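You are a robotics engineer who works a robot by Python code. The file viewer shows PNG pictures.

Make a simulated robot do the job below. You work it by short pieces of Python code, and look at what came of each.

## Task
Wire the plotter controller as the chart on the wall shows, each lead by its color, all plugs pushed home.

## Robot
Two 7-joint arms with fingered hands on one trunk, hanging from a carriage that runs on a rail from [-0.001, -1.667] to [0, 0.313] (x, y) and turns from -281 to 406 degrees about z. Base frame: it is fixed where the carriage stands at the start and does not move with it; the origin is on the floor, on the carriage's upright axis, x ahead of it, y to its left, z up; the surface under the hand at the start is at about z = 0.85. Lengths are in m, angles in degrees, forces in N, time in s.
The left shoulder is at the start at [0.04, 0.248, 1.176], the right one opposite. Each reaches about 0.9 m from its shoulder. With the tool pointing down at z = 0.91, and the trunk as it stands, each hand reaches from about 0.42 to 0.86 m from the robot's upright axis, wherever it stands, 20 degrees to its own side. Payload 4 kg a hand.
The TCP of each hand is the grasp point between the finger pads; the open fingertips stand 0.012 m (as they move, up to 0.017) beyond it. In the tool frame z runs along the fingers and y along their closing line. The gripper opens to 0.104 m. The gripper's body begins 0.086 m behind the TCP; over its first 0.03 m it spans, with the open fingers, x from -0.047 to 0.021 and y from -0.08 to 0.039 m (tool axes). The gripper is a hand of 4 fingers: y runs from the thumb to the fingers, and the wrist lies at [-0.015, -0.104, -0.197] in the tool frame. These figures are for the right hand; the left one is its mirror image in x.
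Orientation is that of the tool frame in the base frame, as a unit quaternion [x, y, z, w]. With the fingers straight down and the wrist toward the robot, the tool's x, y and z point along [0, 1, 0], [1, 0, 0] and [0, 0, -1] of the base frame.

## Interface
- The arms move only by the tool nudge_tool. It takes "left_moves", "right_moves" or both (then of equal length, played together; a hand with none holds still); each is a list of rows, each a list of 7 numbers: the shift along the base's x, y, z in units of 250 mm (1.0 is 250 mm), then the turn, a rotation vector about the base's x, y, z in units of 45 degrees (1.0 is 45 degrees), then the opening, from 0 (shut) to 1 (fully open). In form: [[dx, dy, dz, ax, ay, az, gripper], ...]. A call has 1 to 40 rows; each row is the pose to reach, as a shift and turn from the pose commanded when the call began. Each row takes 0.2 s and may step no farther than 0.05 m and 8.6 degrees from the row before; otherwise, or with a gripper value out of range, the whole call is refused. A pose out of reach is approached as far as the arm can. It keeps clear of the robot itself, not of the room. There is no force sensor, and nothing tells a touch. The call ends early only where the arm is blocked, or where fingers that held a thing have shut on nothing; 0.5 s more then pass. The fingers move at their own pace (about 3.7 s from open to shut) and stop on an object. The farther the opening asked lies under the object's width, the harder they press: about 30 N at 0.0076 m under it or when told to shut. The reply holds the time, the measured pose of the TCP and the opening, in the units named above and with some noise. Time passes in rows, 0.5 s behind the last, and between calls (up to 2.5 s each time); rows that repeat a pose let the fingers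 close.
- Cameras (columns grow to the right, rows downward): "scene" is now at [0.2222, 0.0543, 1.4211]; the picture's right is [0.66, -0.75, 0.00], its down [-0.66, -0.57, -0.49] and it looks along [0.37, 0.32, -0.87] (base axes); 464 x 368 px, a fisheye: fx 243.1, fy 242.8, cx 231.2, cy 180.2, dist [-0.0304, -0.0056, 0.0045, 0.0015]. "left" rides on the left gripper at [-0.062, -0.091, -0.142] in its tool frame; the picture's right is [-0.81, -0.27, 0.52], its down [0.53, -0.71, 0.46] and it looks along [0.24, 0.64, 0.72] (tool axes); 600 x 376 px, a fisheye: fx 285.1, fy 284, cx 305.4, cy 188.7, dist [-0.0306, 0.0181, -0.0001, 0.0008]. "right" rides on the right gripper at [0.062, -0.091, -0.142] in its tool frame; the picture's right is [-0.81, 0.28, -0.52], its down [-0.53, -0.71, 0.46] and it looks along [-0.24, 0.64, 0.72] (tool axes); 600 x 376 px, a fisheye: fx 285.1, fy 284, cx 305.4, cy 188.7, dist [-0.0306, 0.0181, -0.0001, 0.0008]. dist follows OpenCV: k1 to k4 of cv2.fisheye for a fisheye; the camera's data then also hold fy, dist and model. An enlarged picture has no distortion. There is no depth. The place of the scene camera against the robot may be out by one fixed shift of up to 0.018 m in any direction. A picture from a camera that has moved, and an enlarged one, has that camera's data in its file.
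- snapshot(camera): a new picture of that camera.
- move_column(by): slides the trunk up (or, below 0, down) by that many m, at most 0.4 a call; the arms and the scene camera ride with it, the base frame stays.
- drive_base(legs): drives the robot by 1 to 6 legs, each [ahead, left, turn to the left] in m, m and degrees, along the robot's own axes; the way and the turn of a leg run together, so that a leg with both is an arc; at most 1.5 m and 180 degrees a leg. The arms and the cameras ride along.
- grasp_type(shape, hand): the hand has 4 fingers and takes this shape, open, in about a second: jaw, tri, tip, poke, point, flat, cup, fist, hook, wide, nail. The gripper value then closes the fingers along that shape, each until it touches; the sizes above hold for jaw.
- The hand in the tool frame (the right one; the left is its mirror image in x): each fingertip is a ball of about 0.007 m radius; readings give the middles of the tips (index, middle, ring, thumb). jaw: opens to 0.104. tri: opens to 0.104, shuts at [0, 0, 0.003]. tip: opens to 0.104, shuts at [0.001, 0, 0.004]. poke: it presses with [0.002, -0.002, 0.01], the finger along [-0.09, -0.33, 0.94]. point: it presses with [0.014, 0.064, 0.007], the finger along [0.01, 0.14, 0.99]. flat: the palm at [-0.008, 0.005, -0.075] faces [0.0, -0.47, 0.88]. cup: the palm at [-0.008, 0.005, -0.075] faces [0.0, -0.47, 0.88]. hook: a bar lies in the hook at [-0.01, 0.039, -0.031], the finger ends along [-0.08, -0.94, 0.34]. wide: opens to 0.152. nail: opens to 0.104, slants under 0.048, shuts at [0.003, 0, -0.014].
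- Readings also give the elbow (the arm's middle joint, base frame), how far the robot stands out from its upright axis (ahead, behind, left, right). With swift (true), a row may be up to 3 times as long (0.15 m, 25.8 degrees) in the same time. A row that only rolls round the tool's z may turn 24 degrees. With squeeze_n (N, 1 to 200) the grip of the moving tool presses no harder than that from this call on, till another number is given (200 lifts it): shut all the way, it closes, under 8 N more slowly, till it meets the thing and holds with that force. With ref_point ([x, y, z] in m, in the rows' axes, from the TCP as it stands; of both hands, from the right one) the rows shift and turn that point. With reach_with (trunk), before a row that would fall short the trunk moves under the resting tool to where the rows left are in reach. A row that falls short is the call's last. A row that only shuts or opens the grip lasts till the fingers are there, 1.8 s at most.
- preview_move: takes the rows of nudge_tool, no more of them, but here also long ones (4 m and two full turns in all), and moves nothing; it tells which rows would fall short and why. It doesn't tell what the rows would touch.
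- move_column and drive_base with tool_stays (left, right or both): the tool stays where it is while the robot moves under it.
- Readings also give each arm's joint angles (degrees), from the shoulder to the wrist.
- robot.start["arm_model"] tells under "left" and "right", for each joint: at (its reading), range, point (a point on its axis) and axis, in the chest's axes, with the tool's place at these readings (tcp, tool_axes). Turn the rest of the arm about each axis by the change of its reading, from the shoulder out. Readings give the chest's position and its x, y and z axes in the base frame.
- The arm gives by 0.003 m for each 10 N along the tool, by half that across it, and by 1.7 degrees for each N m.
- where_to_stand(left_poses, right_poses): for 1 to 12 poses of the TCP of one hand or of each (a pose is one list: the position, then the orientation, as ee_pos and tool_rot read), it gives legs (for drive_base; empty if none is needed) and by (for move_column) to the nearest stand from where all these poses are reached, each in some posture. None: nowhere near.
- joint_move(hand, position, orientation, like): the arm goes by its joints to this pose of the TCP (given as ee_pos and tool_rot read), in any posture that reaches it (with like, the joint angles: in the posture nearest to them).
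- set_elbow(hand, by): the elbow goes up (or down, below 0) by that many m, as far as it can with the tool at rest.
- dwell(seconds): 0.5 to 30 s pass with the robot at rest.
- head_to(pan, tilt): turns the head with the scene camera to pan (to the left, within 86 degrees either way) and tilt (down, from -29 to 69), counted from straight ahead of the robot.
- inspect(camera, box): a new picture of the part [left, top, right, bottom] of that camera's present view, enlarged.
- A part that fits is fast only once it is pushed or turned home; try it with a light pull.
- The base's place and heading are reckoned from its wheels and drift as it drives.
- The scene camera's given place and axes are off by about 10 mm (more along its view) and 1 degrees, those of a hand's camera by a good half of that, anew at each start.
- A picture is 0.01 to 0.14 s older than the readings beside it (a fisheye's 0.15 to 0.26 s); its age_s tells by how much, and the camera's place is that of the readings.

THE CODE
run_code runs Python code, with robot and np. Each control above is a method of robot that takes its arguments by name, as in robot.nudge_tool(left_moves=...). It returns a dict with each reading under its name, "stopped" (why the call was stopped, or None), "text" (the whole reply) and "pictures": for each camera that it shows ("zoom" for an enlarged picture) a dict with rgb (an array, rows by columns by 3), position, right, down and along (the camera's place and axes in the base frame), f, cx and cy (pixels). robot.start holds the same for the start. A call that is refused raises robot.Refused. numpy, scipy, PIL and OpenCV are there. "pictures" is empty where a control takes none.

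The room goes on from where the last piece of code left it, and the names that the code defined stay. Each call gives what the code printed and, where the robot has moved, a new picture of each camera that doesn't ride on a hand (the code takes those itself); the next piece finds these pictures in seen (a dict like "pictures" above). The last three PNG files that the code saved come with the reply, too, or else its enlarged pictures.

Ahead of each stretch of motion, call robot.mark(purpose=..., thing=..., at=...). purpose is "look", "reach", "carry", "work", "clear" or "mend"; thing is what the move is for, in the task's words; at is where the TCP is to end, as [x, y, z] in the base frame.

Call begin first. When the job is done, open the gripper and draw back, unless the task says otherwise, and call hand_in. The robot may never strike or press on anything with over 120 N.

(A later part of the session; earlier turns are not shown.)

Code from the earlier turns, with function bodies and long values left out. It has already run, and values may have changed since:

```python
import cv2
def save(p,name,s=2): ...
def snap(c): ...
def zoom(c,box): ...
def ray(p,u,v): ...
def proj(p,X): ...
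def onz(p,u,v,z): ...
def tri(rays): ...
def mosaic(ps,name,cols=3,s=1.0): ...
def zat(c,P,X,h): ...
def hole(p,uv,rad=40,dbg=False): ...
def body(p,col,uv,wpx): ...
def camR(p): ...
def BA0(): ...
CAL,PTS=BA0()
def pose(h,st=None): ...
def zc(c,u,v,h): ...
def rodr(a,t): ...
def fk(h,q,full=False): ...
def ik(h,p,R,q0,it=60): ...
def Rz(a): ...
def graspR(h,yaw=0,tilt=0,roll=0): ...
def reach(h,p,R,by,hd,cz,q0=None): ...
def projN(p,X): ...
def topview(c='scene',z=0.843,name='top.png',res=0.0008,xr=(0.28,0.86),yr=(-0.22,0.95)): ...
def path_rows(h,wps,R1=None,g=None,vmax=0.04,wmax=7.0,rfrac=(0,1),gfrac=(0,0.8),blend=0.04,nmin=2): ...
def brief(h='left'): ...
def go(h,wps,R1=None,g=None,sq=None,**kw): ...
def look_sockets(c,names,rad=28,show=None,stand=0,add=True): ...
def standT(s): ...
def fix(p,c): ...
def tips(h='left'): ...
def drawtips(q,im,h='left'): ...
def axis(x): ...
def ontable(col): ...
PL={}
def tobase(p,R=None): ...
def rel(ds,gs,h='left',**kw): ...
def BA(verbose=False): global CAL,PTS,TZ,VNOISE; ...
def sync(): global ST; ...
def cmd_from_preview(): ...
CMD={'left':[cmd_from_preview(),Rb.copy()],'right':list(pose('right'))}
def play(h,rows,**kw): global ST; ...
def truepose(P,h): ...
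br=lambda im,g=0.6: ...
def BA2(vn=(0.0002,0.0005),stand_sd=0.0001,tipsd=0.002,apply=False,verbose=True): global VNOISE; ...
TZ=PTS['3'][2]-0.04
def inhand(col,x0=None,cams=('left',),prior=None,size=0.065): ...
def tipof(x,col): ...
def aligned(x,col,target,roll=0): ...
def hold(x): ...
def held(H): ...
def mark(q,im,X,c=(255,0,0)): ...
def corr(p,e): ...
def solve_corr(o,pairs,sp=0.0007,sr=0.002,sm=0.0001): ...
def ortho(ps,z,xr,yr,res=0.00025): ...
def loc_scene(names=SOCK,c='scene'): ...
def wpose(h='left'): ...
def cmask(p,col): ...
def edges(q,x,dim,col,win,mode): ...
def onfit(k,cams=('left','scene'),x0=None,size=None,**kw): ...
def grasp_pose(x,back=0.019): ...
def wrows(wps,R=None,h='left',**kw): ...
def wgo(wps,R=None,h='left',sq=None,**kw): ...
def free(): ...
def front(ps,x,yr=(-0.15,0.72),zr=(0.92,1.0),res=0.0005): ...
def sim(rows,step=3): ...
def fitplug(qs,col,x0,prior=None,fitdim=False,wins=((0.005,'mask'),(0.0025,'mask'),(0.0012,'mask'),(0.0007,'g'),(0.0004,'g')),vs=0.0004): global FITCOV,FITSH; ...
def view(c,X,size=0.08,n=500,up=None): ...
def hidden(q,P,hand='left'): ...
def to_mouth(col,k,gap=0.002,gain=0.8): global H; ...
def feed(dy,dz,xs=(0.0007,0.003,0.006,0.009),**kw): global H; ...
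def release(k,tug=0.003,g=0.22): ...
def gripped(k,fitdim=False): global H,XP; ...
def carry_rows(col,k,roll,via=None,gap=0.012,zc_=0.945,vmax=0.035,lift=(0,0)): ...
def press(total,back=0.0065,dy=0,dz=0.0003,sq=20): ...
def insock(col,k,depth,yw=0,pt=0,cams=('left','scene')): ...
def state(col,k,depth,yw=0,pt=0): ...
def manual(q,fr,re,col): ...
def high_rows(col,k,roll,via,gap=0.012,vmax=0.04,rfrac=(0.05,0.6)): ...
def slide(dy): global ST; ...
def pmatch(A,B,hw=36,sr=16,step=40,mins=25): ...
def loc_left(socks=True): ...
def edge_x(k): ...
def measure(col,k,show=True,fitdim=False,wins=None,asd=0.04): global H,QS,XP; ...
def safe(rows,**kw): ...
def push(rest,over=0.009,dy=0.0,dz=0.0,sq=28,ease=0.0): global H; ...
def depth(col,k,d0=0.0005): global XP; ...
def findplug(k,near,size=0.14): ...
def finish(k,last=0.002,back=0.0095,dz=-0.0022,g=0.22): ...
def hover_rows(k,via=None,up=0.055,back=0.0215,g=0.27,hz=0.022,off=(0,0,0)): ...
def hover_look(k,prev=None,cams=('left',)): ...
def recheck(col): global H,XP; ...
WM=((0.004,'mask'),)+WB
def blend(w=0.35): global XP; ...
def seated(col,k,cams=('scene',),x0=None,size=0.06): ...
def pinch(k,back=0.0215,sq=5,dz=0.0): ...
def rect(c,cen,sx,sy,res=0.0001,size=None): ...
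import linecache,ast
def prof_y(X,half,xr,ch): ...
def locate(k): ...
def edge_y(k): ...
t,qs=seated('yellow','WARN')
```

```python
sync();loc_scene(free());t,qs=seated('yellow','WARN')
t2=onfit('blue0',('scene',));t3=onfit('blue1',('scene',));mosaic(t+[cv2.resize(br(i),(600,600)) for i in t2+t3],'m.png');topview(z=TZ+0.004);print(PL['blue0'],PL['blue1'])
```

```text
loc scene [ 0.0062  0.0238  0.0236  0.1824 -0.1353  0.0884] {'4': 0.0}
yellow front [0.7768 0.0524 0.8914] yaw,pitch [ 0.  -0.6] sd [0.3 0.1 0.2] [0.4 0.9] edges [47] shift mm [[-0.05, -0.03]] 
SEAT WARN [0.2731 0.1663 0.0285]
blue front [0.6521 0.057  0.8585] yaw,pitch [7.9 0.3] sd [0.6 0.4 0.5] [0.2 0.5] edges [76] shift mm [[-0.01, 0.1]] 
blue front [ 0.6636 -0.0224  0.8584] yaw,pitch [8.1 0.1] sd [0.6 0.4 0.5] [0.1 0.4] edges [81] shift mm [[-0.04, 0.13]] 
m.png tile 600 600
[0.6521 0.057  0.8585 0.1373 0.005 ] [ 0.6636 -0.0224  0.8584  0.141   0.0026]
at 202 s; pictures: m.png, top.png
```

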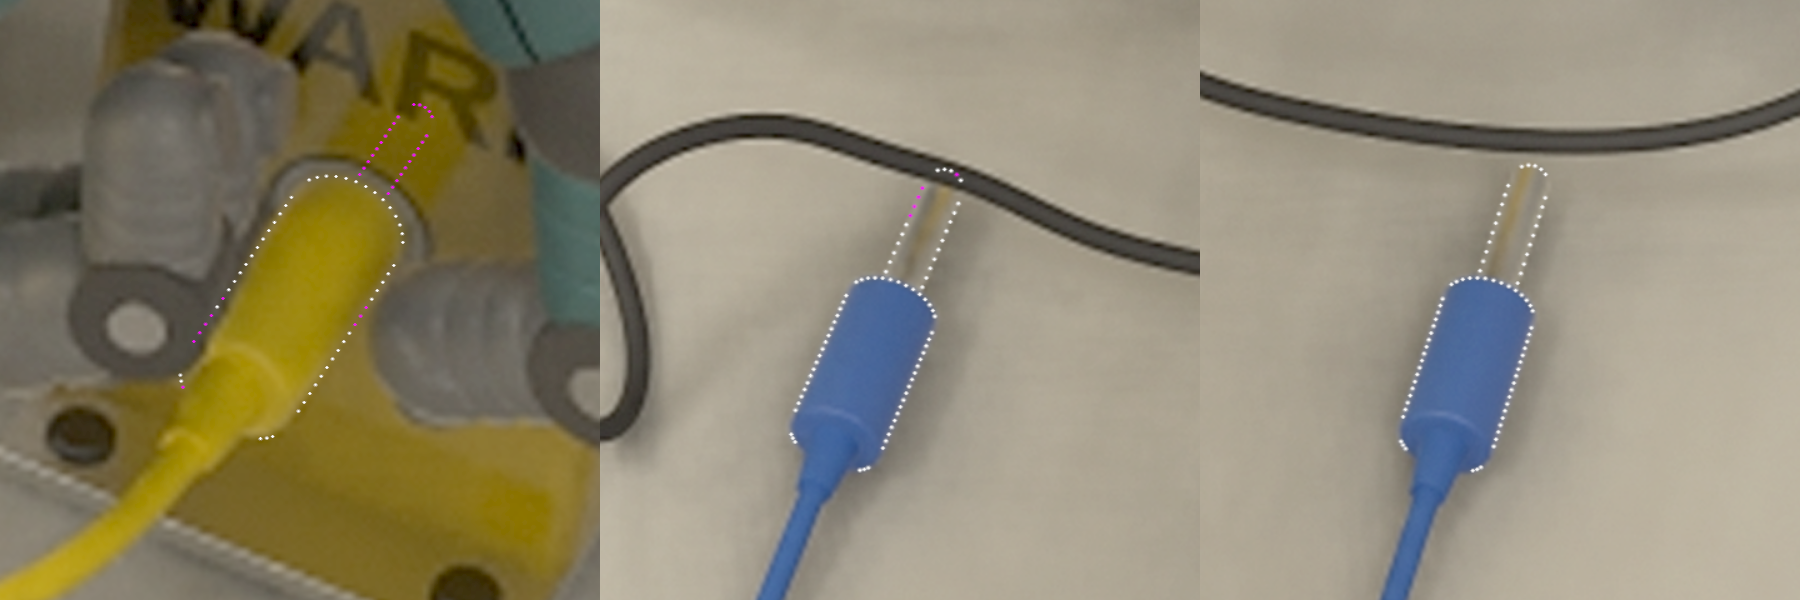

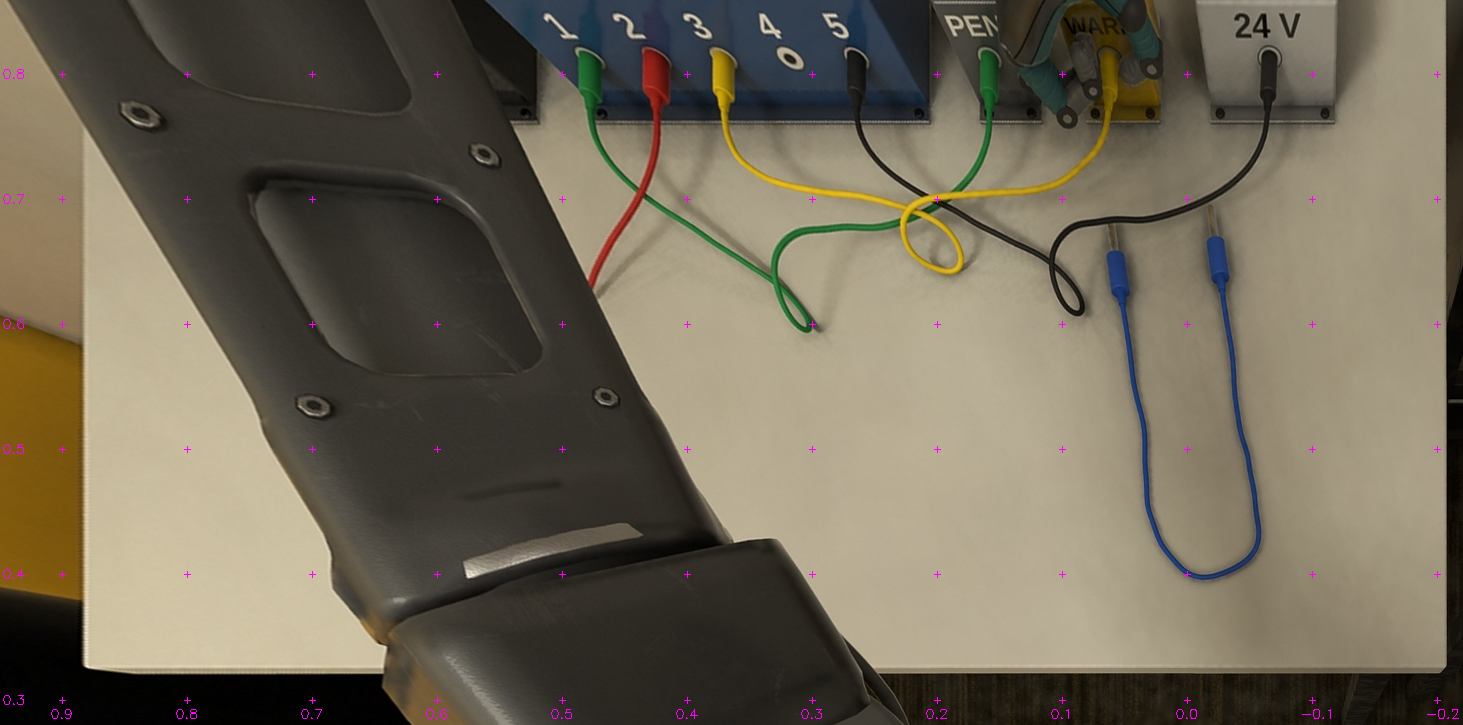

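```python
p,R=grasp_pose(PL['blue0'],0.0215);p0=wpose()[0]
rows=wrows([p0+[-0.008,0,0.055],p+[0.015,-0.012,0.08],p+[0,-0.002,0.022]],R,g=0.26,vmax=0.03,blend=0.03,rfrac=(0.2,0.85),gfrac=(0.3,0.45))
robot.mark(purpose='reach',thing='blue lead, first plug',at=p.round(3).tolist());safe(rows)
```

```text
9 every row is in reach
t 204.6 stop None pos [0.6285, 0.0553, 0.8671] w 0.0267 tips [-0.0014, 0.0209, -0.0137] [-0.0017, -0.021, -0.0153] 
  q [-42.7, 124.4, 7.4, 104.0, 101.3, -83.5, 168.0] elb [0.4954, 0.1792, 1.2921] chest [-0.001, -0.0543, 1.1768]
at 205 s; pictures: scene
```

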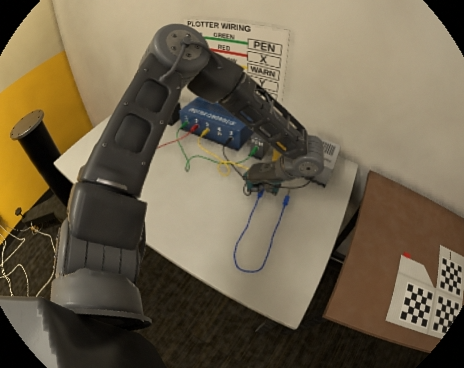

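```python
hover_look('blue0',('yellow','WARN'));X=PL['blue0'][:3]+[-0.015,0.015,0.015];mosaic([br(view(c,X,0.16,640)['rgb']) for c in ('left','scene')],'m2.png')
```

```text
loc scene [-0.0064  0.0427  0.0244  0.2696 -0.0826  0.2155] {'4': 0.0}
yellow front [0.7762 0.0521 0.8914] yaw,pitch [ 0.6 -0.2] sd [0.3 0.1 0.2] [0.8 1.1] edges [12] shift mm [[0.04, 0.03]] 
SEAT WARN [-0.3946 -0.1354 -0.0418]
blue front [0.6483 0.0563 0.8571] yaw,pitch [7.9 0.8] sd [0.4 0.4 0.3] [0.3 0.5] edges [59] shift mm [[0.55, 0.34]] 
m.png tile 480 480
[0.6276 0.0555 0.8666] [0.6244 0.054  0.8446]
m2.png tile 640 640
at 205 s; pictures: m.png, m2.png
```

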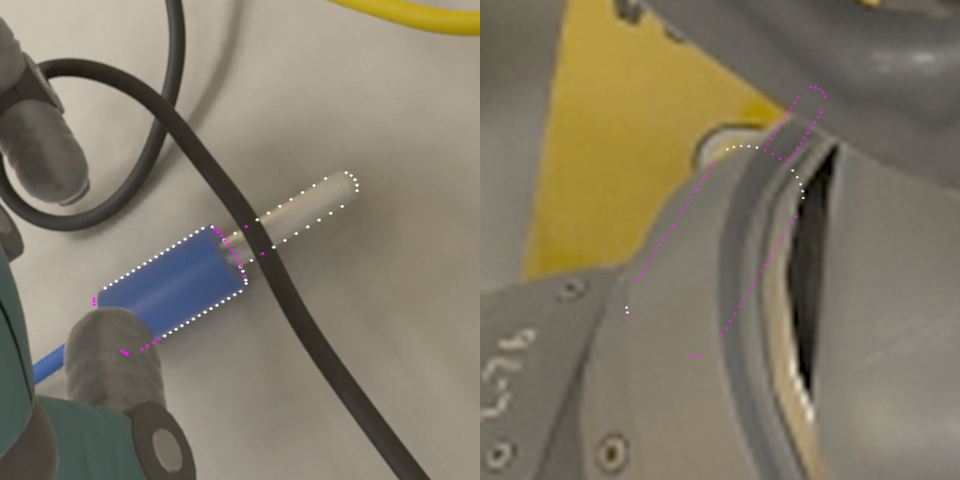

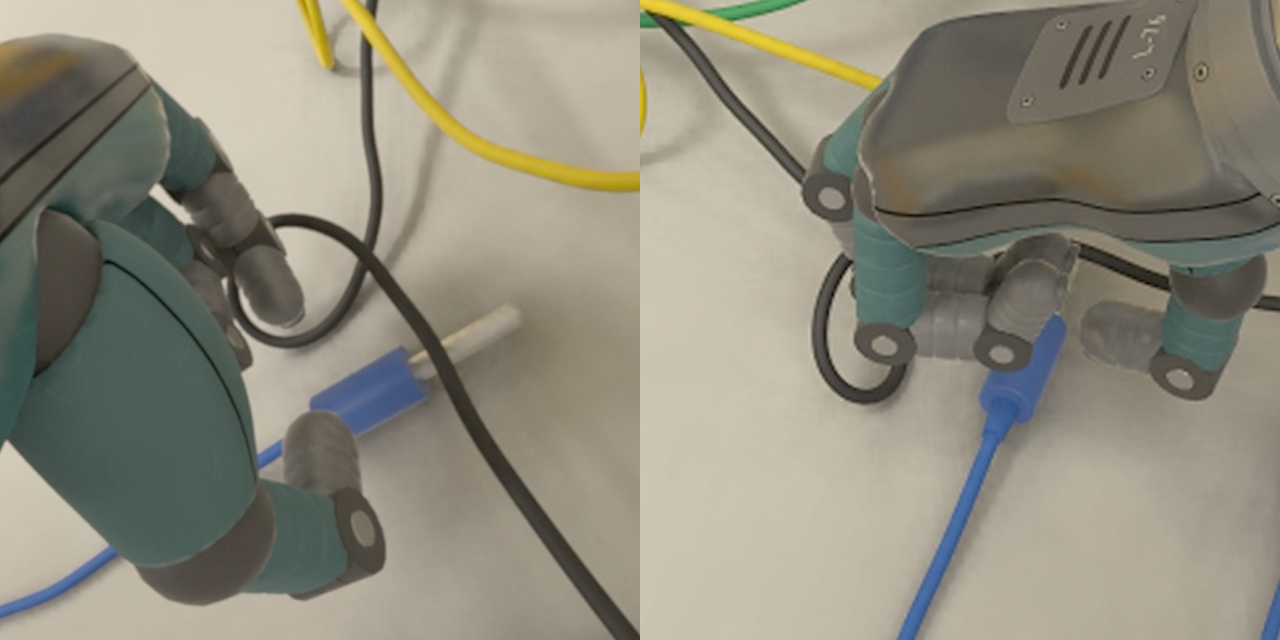

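```python
p,R=grasp_pose(PL['blue0'],0.0212);h=wpose()[0][2]-p[2]
rows=wrows([p+[0,0,0.014],p],R,vmax=0.008,nmin=4,blend=0.005,rfrac=(0,0.5));play('left',rows,squeeze_n=5)
```

```text
t 205.8 stop None pos [0.6253, 0.0526, 0.8451] w 0.0269 tips [-0.0014, 0.0209, -0.0137] [-0.0017, -0.021, -0.0153] 
  q [-46.9, 125.0, 8.6, 103.4, 100.3, -80.8, 169.5] elb [0.502, 0.171, 1.2849] chest [-0.001, -0.0542, 1.1769]
at 206 s; pictures: scene
```

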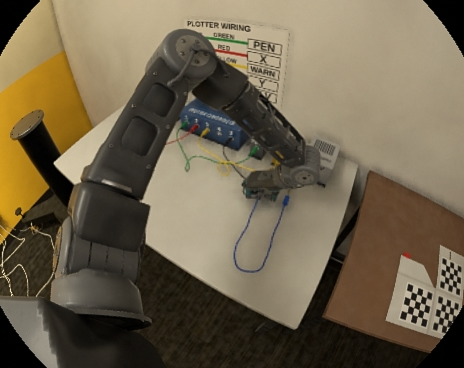

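```python
hover_look('blue0');X=PL['blue0'][:3]+[-0.015,0.015,0.015];mosaic([br(view(c,X,0.14,640)['rgb']) for c in ('left','scene')],'m2.png')
```

```text
loc scene [ 0.0214 -0.0278  0.0017 -0.1189 -0.1033 -0.1962] {'4': 0.0}
blue front [0.6494 0.0574 0.8569] yaw,pitch [6.9 0.7] sd [0.4 0.4 0.3] [0.4 0.5] edges [62] shift mm [[0.56, 0.5]] 
m.png tile 480 480
[0.6269 0.0534 0.844 ] [0.6254 0.0554 0.8446]
m2.png tile 640 640
at 206 s; pictures: m.png, m2.png
```

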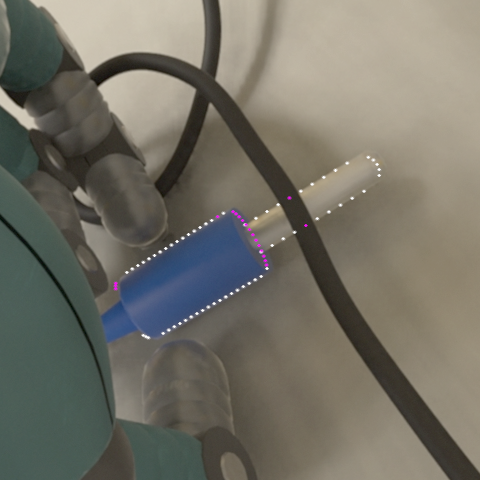

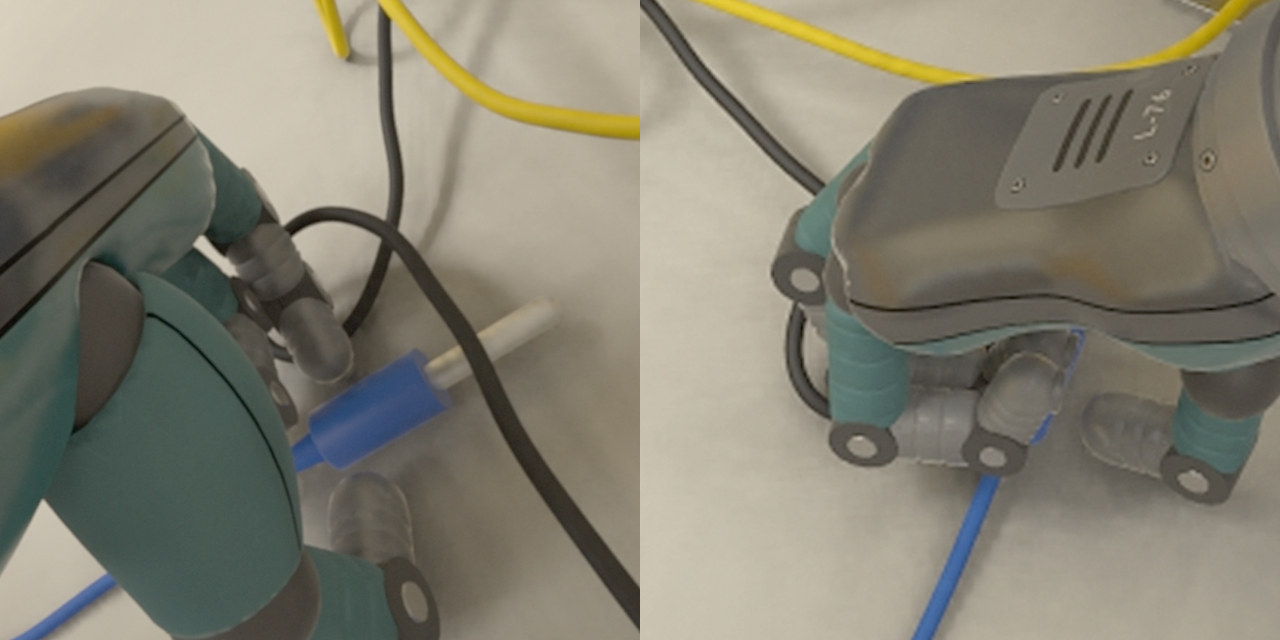

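```python
rel([[-0.0015,0.0013,0.0003],[-0.0015,0.0013,0.0003]],[0.22,0.0],squeeze_n=5)
```

```text
t 207.5 stop None pos [0.624, 0.0546, 0.8442] w 0.0102 tips [-0.003, 0.0104, -0.0135] [-0.0031, -0.0138, -0.0165] 
  q [-46.5, 124.8, 8.3, 103.8, 100.1, -80.8, 169.7] elb [0.5016, 0.172, 1.2849] chest [-0.0009, -0.0542, 1.1768]
at 207 s; pictures: scene
```

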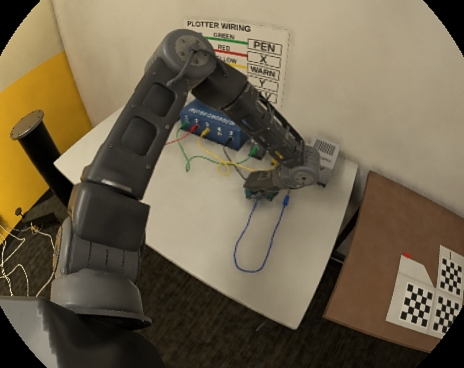

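```python
gripped('blue0')
```

```text
blue front [0.6526 0.0551 0.8611] yaw,pitch [ 6.8 -1. ] sd [0.4 0.4 0.3] [0.5 0.7] edges [52] shift mm [[-0.53, -0.37]] 
in hand (array([-0.0249, -0.0039, -0.0159]), array([-0.9997, -0.0158,  0.0169]))
m.png tile 640 640
at 207 s; pictures: m.png
```

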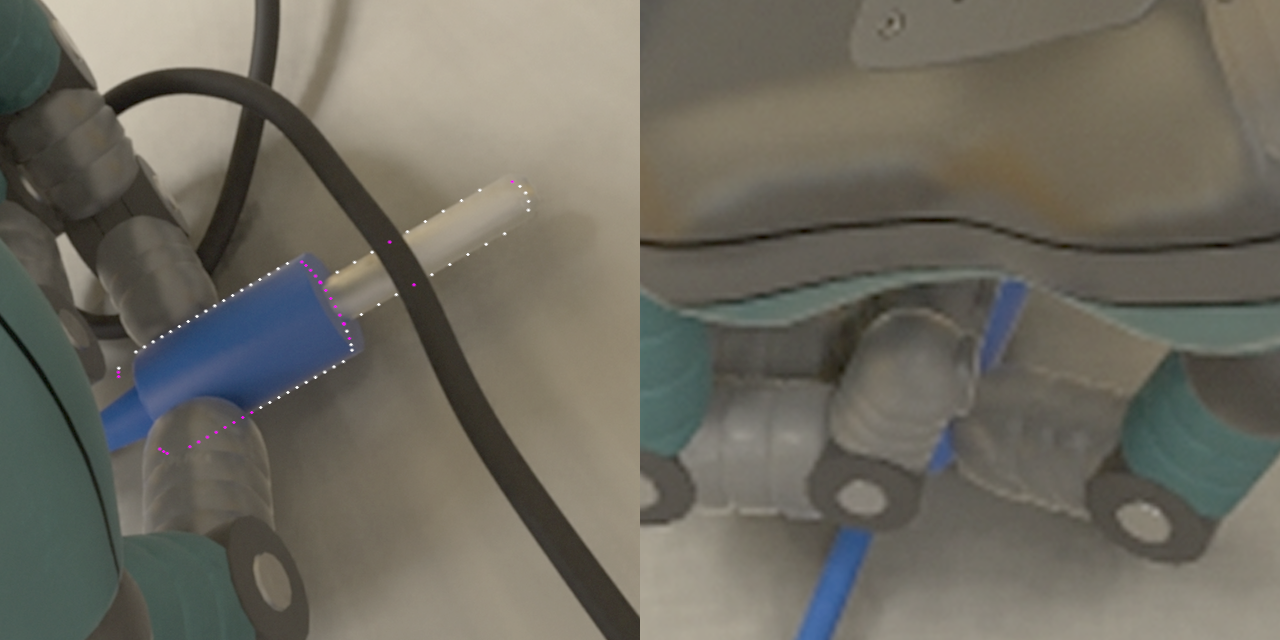

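```python
H=(np.array([-0.0243,-0.003,-0.0137]),np.array([-0.9998,-0.016,0.0]));XP=held(H)
p,R=aligned(XP,'blue',PTS['4']-[0.012,0,0],-11);p0=wpose()[0]
robot.mark(purpose='carry',thing='blue lead, plug to socket 4',at=p.round(3).tolist())
rows=wrows([p0+[-0.012,-0.003,0.007],p0+[-0.04,-0.009,0.022],p0+[-0.042,0.0,0.085],[0.63,0.19,0.97],p+[-0.03,-0.01,0.065]],R,vmax=0.028,blend=0.02,rfrac=(0.3,1),wmax=8)
print(np.array(rows)[:,:3]*250)
safe(rows,squeeze_n=9)
```

```text
[[ -2.7774  -0.6943   1.6201]
 [-11.1537  -2.7273   6.4248]
 [-25.3361  -5.8573  14.1437]
 [-39.1687  -7.3059  31.5115]
 [-41.1777  -3.7003  59.0976]
 [-39.5752   6.6102  84.178 ]
 [-31.6409  31.1934  94.2227]
 [-23.1562  56.7426 101.7767]
 [-14.6715  82.2918 109.3306]
 [ -6.1868 107.841  116.8846]
 [  3.2048 133.5367 122.0781]
 [ 15.5376 158.0902 117.6342]
 [ 28.4677 181.8447 110.5383]
 [ 39.1159 201.4072 104.6947]
 [ 46.7218 215.3804 100.5207]
 [ 51.2854 223.7644  98.0163]
 [ 52.8065 226.559   97.1815]]
17 every row is in reach
t 211.3 stop None pos [0.6771, 0.2808, 0.9414] w 0.0093 tips [-0.003, 0.0104, -0.0135] [-0.003, -0.0131, -0.0146] 
  q [8.8, 128.0, -51.4, 101.2, 102.5, -64.5, 125.8] elb [0.3853, 0.2936, 1.3567] chest [-0.0005, -0.0542, 1.1757]
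at 211 s; pictures: scene
```

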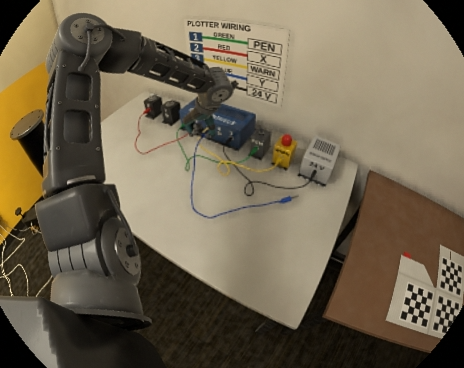

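```python
t=recheck('blue');mosaic([t,br(view('scene',np.array([0.66,0.18,0.88]),0.5,640)['rgb'])],'m.png')
```

```text
blue front [0.7034 0.2839 0.9566] yaw,pitch [ 1.1 -0.4] sd [0.4 0.4 0.4] [0.4 1. ] edges [65] shift mm [[-0.06, 0.06]] 
(array([-0.0243, -0.003 , -0.0137]), array([-0.9998, -0.016 ,  0.    ])) (array([-0.0262, -0.0016, -0.0138]), array([-1.    ,  0.0048,  0.0059]))
m.png tile 640 640
at 211 s; pictures: m.png
```

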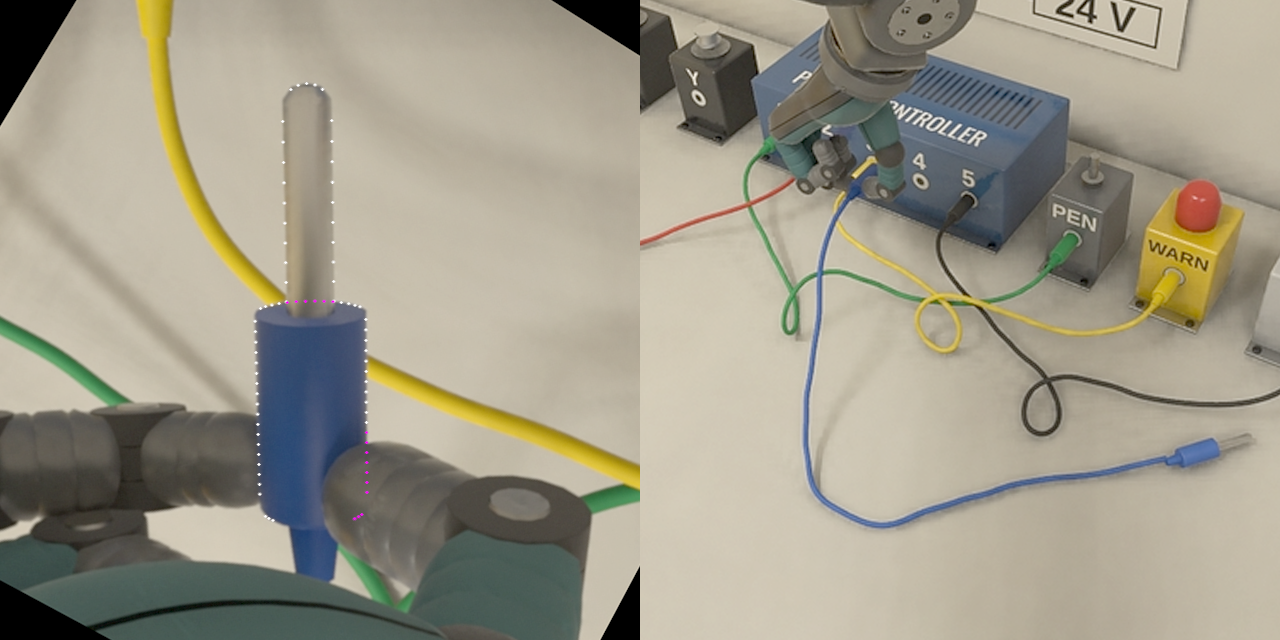

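```python
p,R=aligned(XP,'blue',PTS['4']-[0.012,0,0]);safe(wrows([p-[0.012,0,0],p],R,vmax=0.02,blend=0.02))
```

```text
6 every row is in reach
t 213.0 stop None pos [0.7085, 0.29, 0.8761] w 0.0093 tips [-0.003, 0.0104, -0.0135] [-0.003, -0.0131, -0.0146] 
  q [3.4, 117.0, -48.8, 92.1, 96.6, -62.0, 126.2] elb [0.4203, 0.298, 1.3015] chest [-0.0005, -0.0543, 1.1757]
at 213 s; pictures: scene
```

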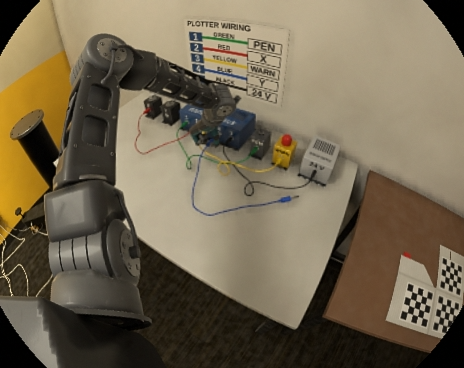

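```python
measure('blue','4',wins=WM)
```

```text
loc scene [ 0.0047  0.0064  0.0125  0.0954 -0.0776  0.0043] {'Y': 0.0}
loc left [-0.3966 -0.6045  0.2958  0.8937  0.1986  1.8269] 73 0 res 0.02294852535694686
blue front [0.7353 0.2914 0.8898] yaw,pitch [-0.5 -0.5] sd [0.1 0.2 0.3] [0.4 0.9] edges [65, 22] shift mm [[-0.17, 0.03], [0.13, 0.1]] 
in hand (array([-0.026 , -0.0013, -0.0127]), array([-0.9999, -0.0003,  0.0168])) change mm [0.251  0.3628 1.1091] 
TIP-SOCKET mm [-11.2513  -1.0974  -1.8687] pred [-11.0074  -1.025   -0.4182] FRONT-SOCKET [-41.1489  -0.8231  -1.6   ] lag [-5.2588 -3.4604 -0.5761]
m.png tile 640 640
at 213 s; pictures: m.png
```

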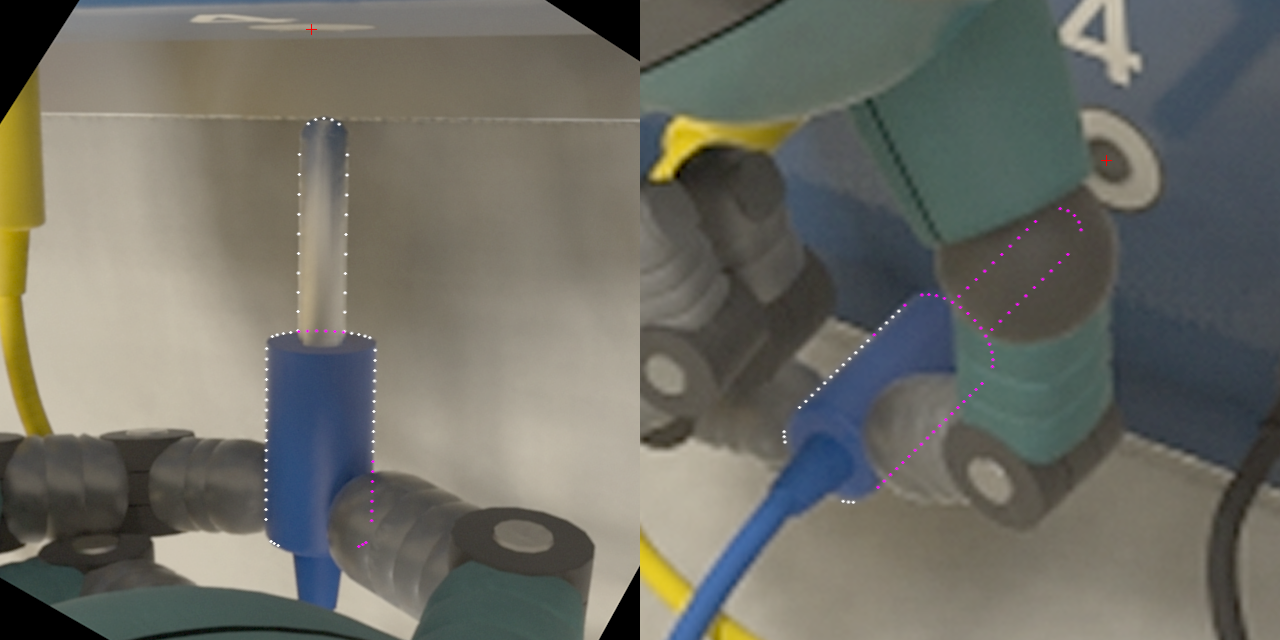

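```python
XP[2]+=0.0005;to_mouth('blue','4',gap=0.0025)
```

```text
shift [8.8544 0.6885 0.9682]
t 214.0 stop None pos [0.7173, 0.2896, 0.8773] w 0.0093 tips [-0.003, 0.0104, -0.0135] [-0.003, -0.0131, -0.0146] 
  q [2.8, 115.8, -47.2, 90.2, 96.1, -63.1, 126.1] elb [0.4265, 0.2995, 1.2991] chest [-0.0005, -0.0542, 1.1757]
at 214 s; pictures: scene
```

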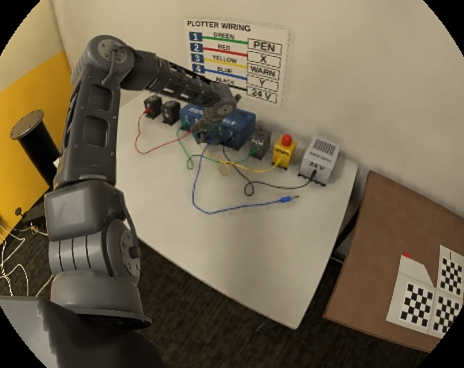

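```python
measure('blue','4',wins=WM,asd=0.02)
```

```text
loc scene [-0.0017  0.0162  0.0177  0.167  -0.0731  0.0829] {'Y': 0.0}
loc left [-1.4561 -0.3631 -0.1758 -1.1656  1.0575  2.3123] 78 0 res 0.013088621212575527
blue front [0.7422 0.2918 0.8919] yaw,pitch [-0.3 -0. ] sd [0.1 0.2 0.3] [0.3 0.7] edges [65, 24] shift mm [[0.05, 0.02], [-0.03, -0.05]] 
in hand (array([-0.0261, -0.0016, -0.0134]), array([-0.9999, -0.0054,  0.0133])) change mm [-0.1117 -0.2083 -0.2239] 
TIP-SOCKET mm [-4.2855 -0.5719  0.5047] pred [-4.3949 -0.2814  0.1105] FRONT-SOCKET [-34.1852  -0.4384   0.5195] lag [-3.3237 -3.1432 -0.8572]
m.png tile 640 640
at 214 s; pictures: m.png
```

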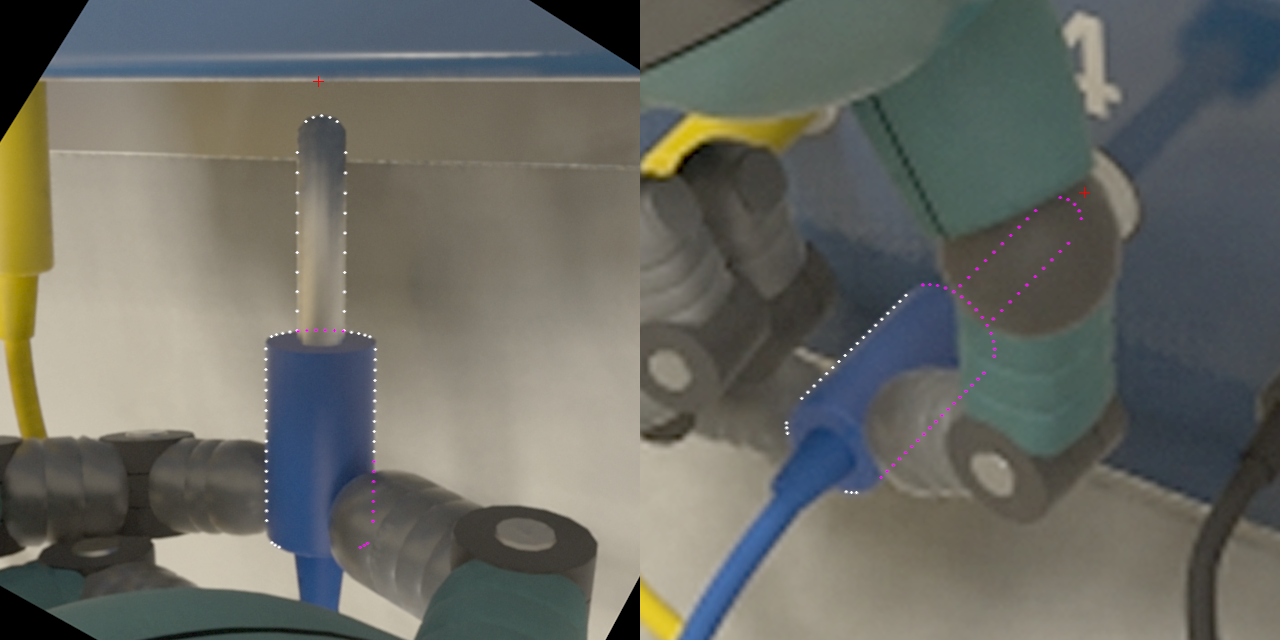

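```python
feed(0.5,-0.2,xs=(0.001,0.004,0.007,0.010,0.013))
```

```text
t 215.3 stop None pos [0.7296, 0.2909, 0.8782] w 0.0093 tips [-0.003, 0.0104, -0.0135] [-0.003, -0.0131, -0.0146] 
  q [1.8, 113.8, -44.8, 86.9, 95.6, -64.8, 124.6] elb [0.428, 0.2982, 1.2908] chest [-0.0006, -0.0542, 1.1757]
at 215 s; pictures: scene
```

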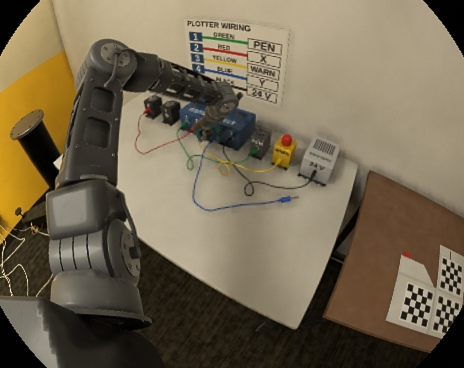

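```python
measure('blue','4',wins=WM,asd=0.03);X=wpose()[0]+[0.01,0.005,0.02];mosaic([br(view(c,X,0.16,700,[1,0,0] if c=='left' else None)['rgb']) for c in ('left','scene')],'m2.png')
```

```text
loc scene [ 0.0236  0.0065  0.0319  0.1998 -0.2506 -0.0967] {'Y': 0.0}
loc left [-1.307  -0.0595  0.7611 -1.1118  0.386  -0.5083] 77 0 res 0.029421726339909963
blue front [0.7547 0.2928 0.8912] yaw,pitch [-0.1 -0.6] sd [0.1 0.2 0.3] [0.4 0.9] edges [52, 24] shift mm [[0.07, 0.01], [-0.03, -0.07]] 
in hand (array([-0.026 , -0.0013, -0.013 ]), array([-0.9997,  0.0001,  0.0233])) change mm [0.1089 0.2979 0.391 ] 
TIP-SOCKET mm [ 8.1176  0.4642 -0.5316] pred [8.2225 0.1408 0.2375] FRONT-SOCKET [-21.7809   0.5059  -0.2373] lag [-2.8532 -3.3826 -0.7009]
m.png tile 640 640
m2.png tile 700 700
at 215 s; pictures: m.png, m2.png
```

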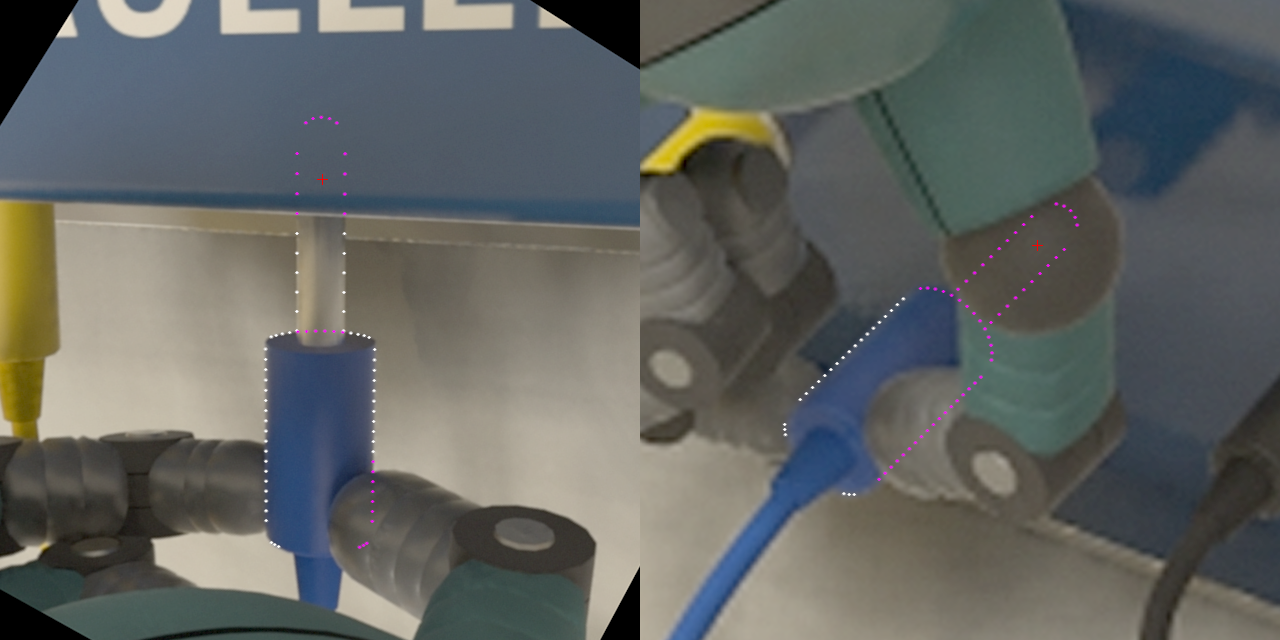

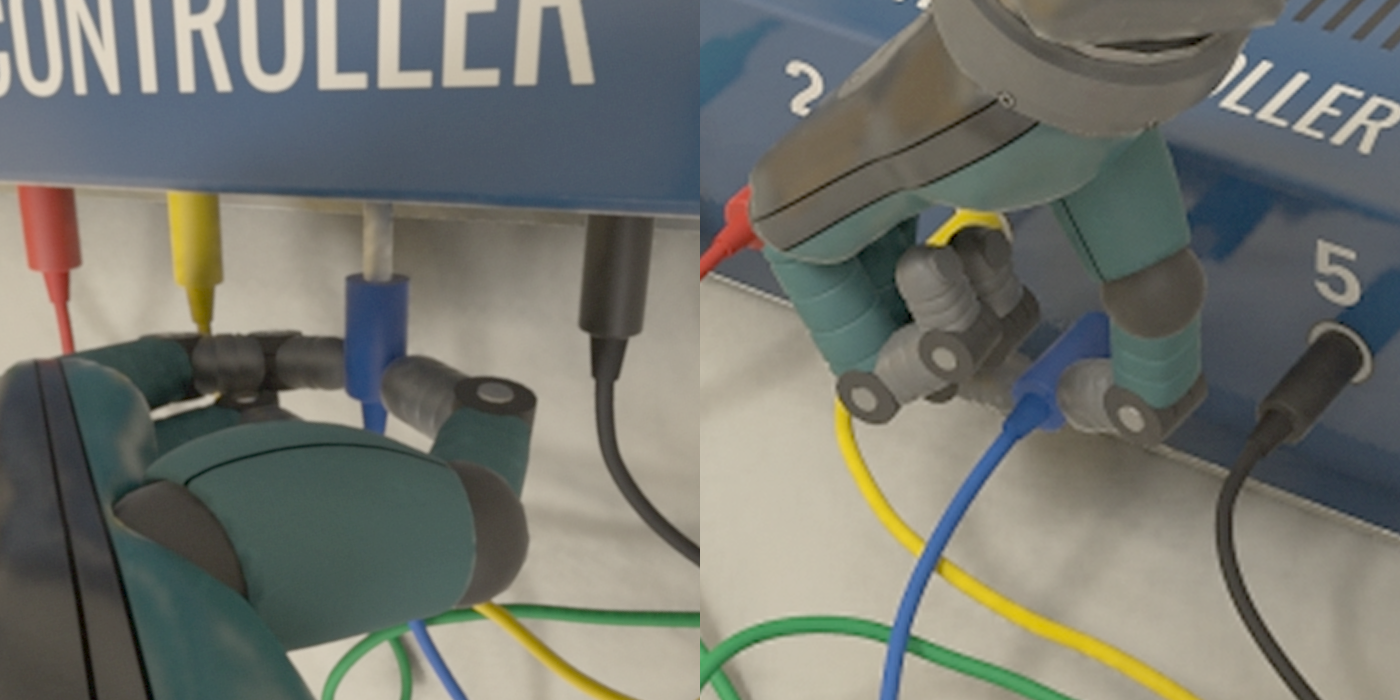

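```python
p,R=wpose();print('roll',np.degrees(np.arctan2(R[2,1],R[1,1])))
X=p+[0.005,0.035,0.028];qa=view('left',X,0.08,800,[1,0,0]);qb=view('scene',X,0.08,800);mosaic([br(qa['rgb']),br(qb['rgb'])],'m.png')
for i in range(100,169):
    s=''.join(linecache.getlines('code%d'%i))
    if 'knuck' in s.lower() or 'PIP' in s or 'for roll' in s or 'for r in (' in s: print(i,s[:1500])
```

```text
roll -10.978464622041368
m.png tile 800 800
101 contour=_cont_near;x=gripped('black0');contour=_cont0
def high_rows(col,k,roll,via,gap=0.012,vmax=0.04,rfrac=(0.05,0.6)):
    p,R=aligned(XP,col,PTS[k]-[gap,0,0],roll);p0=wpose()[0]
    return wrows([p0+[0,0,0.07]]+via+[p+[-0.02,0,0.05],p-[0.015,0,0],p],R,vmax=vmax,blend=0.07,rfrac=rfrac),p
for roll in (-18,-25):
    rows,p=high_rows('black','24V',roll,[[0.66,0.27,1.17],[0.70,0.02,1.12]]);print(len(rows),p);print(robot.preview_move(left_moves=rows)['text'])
at 215 s; pictures: m.png
```

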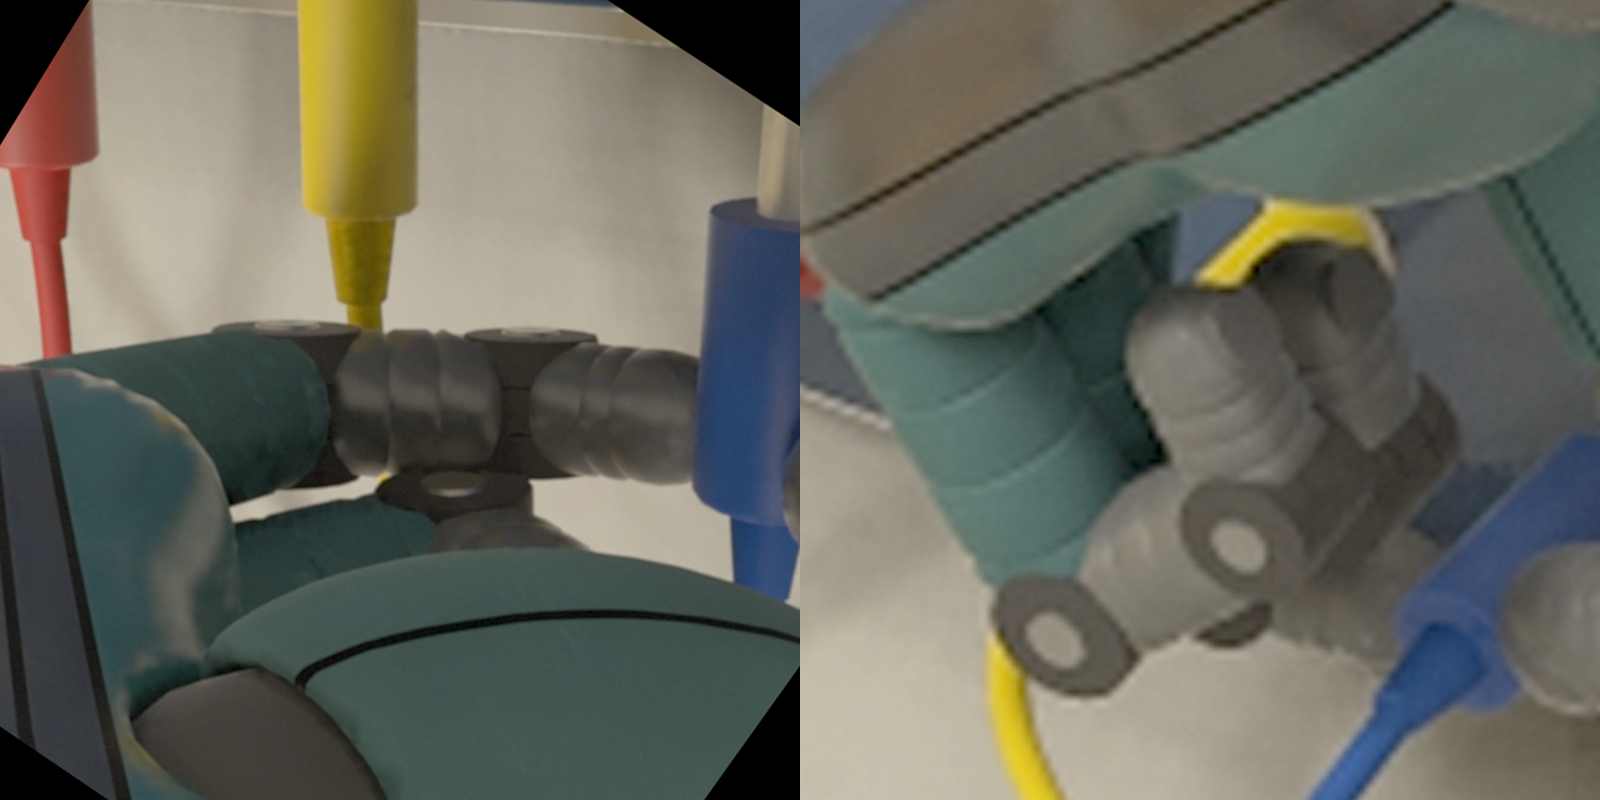

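```python
def ray(q,u,v):
    d=q['along']+q['right']*(u-q['cx'])/q['f']+q['down']*(v-q['cy'])/q['f'];return q['position'],d/np.linalg.norm(d)
def onx(q,u,v,x):
    o,d=ray(q,u,v);return o+d*(x-o[0])/d[0]
'''
```

```text
Traceback (most recent call last):
  File "code197", line 5
    '''
    ^
SyntaxError: unterminated triple-quoted string literal (detected at line 5)
at 215 s; pictures: none, as the robot has not moved
```

```python
def _ray9(q,u,v):
    d=q['along']+q['right']*(u-q['cx'])/q['f']+q['down']*(v-q['cy'])/q['f'];return q['position'],d/np.linalg.norm(d)
def _onx9(q,u,v,x):
    o,d=_ray9(q,u,v);return o+d*(x-o[0])/d[0]
p,R=wpose();S3=PTS['3']
a=_onx9(qb,255,638,p[0]-0.035);b=_onx9(qb,438,545,p[0]-0.035);print('ring PIP,DIP',(a-S3)*1000,(b-S3)*1000,np.linalg.norm(a-b))
print('index DIP by scene',(_onx9(qb,415,588,p[0]-0.0045)-S3)*1000)
for nm,uv,wpx in (('DIP',(530,333),134),('PIP',(287,327),148)):
    o,d=_ray9(qa,*uv)
    for z in (0.895,0.90,0.905,0.91,0.915):
        t=(z-o[2])/d[2];print(nm,((o+d*t-S3)*1000).round(1),'disc dia',round(wpx/qa['f']*t*(d@qa['along'])*1000,1))
print('ring disc dia',150/qb['f']*np.linalg.norm(a-qb['position'])*1000,135/qb['f']*np.linalg.norm(b-qb['position'])*1000)
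```

```text
ring PIP,DIP [-82.5388 -27.4046  17.8125] [-82.5388 -51.556   39.0881] 0.032186068498258294
index DIP by scene [-52.0388 -22.6176  -0.4432]
DIP [-36.7 -24.2   3.6] disc dia 13.5
DIP [-35.  -27.3   8.6] disc dia 13.1
DIP [-33.3 -30.4  13.6] disc dia 12.6
DIP [-31.5 -33.4  18.6] disc dia 12.1
DIP [-29.8 -36.5  23.6] disc dia 11.6
PIP [-41.6   7.7   3.6] disc dia 16.6
PIP [-39.7   3.5   8.6] disc dia 16.0
PIP [-37.8  -0.7  13.6] disc dia 15.5
PIP [-35.9  -4.9  18.6] disc dia 14.9
PIP [-34.   -9.   23.6] disc dia 14.3
ring disc dia 14.447052273396865 12.598342005468545
at 215 s; pictures: none, as the robot has not moved
```

```python
S4=PTS['4'];print('thumb IP by scene',(_onx9(QS[1],350,466,p[0]-0.0055)-S4)*1000)
o,d=_ray9(QS[0],523,527)
for z in (0.89,0.895,0.90,0.905):
    t=(z-o[2])/d[2];print(((o+d*t-S4)*1000).round(1),'dia',round(144/QS[0]['f']*t*(d@QS[0]['along'])*1000,1))
```

```text
thumb IP by scene [-53.0628 -27.9194  11.8938]
[-44.5 -27.9  -1.4] dia 18.8
[-42.5 -29.1   3.6] dia 18.2
[-40.6 -30.2   8.6] dia 17.5
[-38.7 -31.4  13.6] dia 16.9
at 215 s; pictures: none, as the robot has not moved
```

```python
H=hold(XP);rel([[0.002,0.0001,0,1.2,0,0],[0.005,0.0003,0,2.6,0,0],[0.009,0.0004,0.0001,3.5,0,0],[0.012,0.0004,0.0002,3.5,0,0]],0.0)
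```

```text
t 216.4 stop None pos [0.738, 0.2912, 0.8763] w 0.0094 tips [-0.003, 0.0104, -0.0135] [-0.0027, -0.013, -0.0153] 
  q [-1.8, 111.6, -39.6, 84.7, 91.5, -68.7, 126.4] elb [0.4372, 0.2956, 1.279] chest [-0.001, -0.0542, 1.1761]
at 216 s; pictures: scene
```

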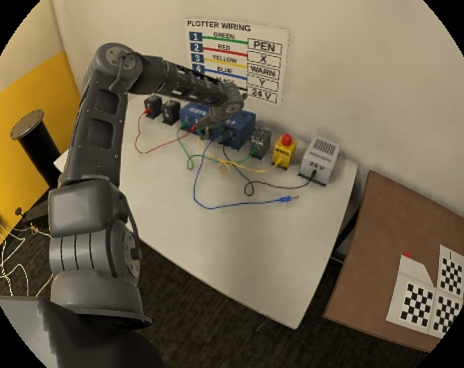

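```python
measure('blue','4',wins=WM,asd=0.03);X=wpose()[0]+[0.01,0.005,0.02];mosaic([br(view(c,X,0.14,700,[1,0,0] if c=='left' else None)['rgb']) for c in ('left','scene')],'m2.png')
```

```text
loc scene [ 0.0961 -0.02    0.0742  0.3086 -0.7671 -0.606 ] {'Y': 0.0}
loc left [-0.3238 -1.2018  1.0364 -1.749   0.1607  0.3715] 82 0 res 0.039892706611451445
blue front [0.7641 0.2928 0.8902] yaw,pitch [ 1.1 -1.2] sd [0.1 0.2 0.3] [0.5 0.9] edges [35, 26] shift mm [[-0.12, 0.05], [0.13, 0.03]] 
in hand (array([-0.0252, -0.001 , -0.0128]), array([-0.9993,  0.0196,  0.0317])) change mm [0.7956 0.2365 0.1787] 
TIP-SOCKET mm [17.5741  1.0856 -1.8058] pred [18.378   0.3348 -1.2621] FRONT-SOCKET [-12.3141   0.5225  -1.1812] lag [-1.1129 -3.5425  0.2752]
m.png tile 640 640
m2.png tile 700 700
at 216 s; pictures: m.png, m2.png
```

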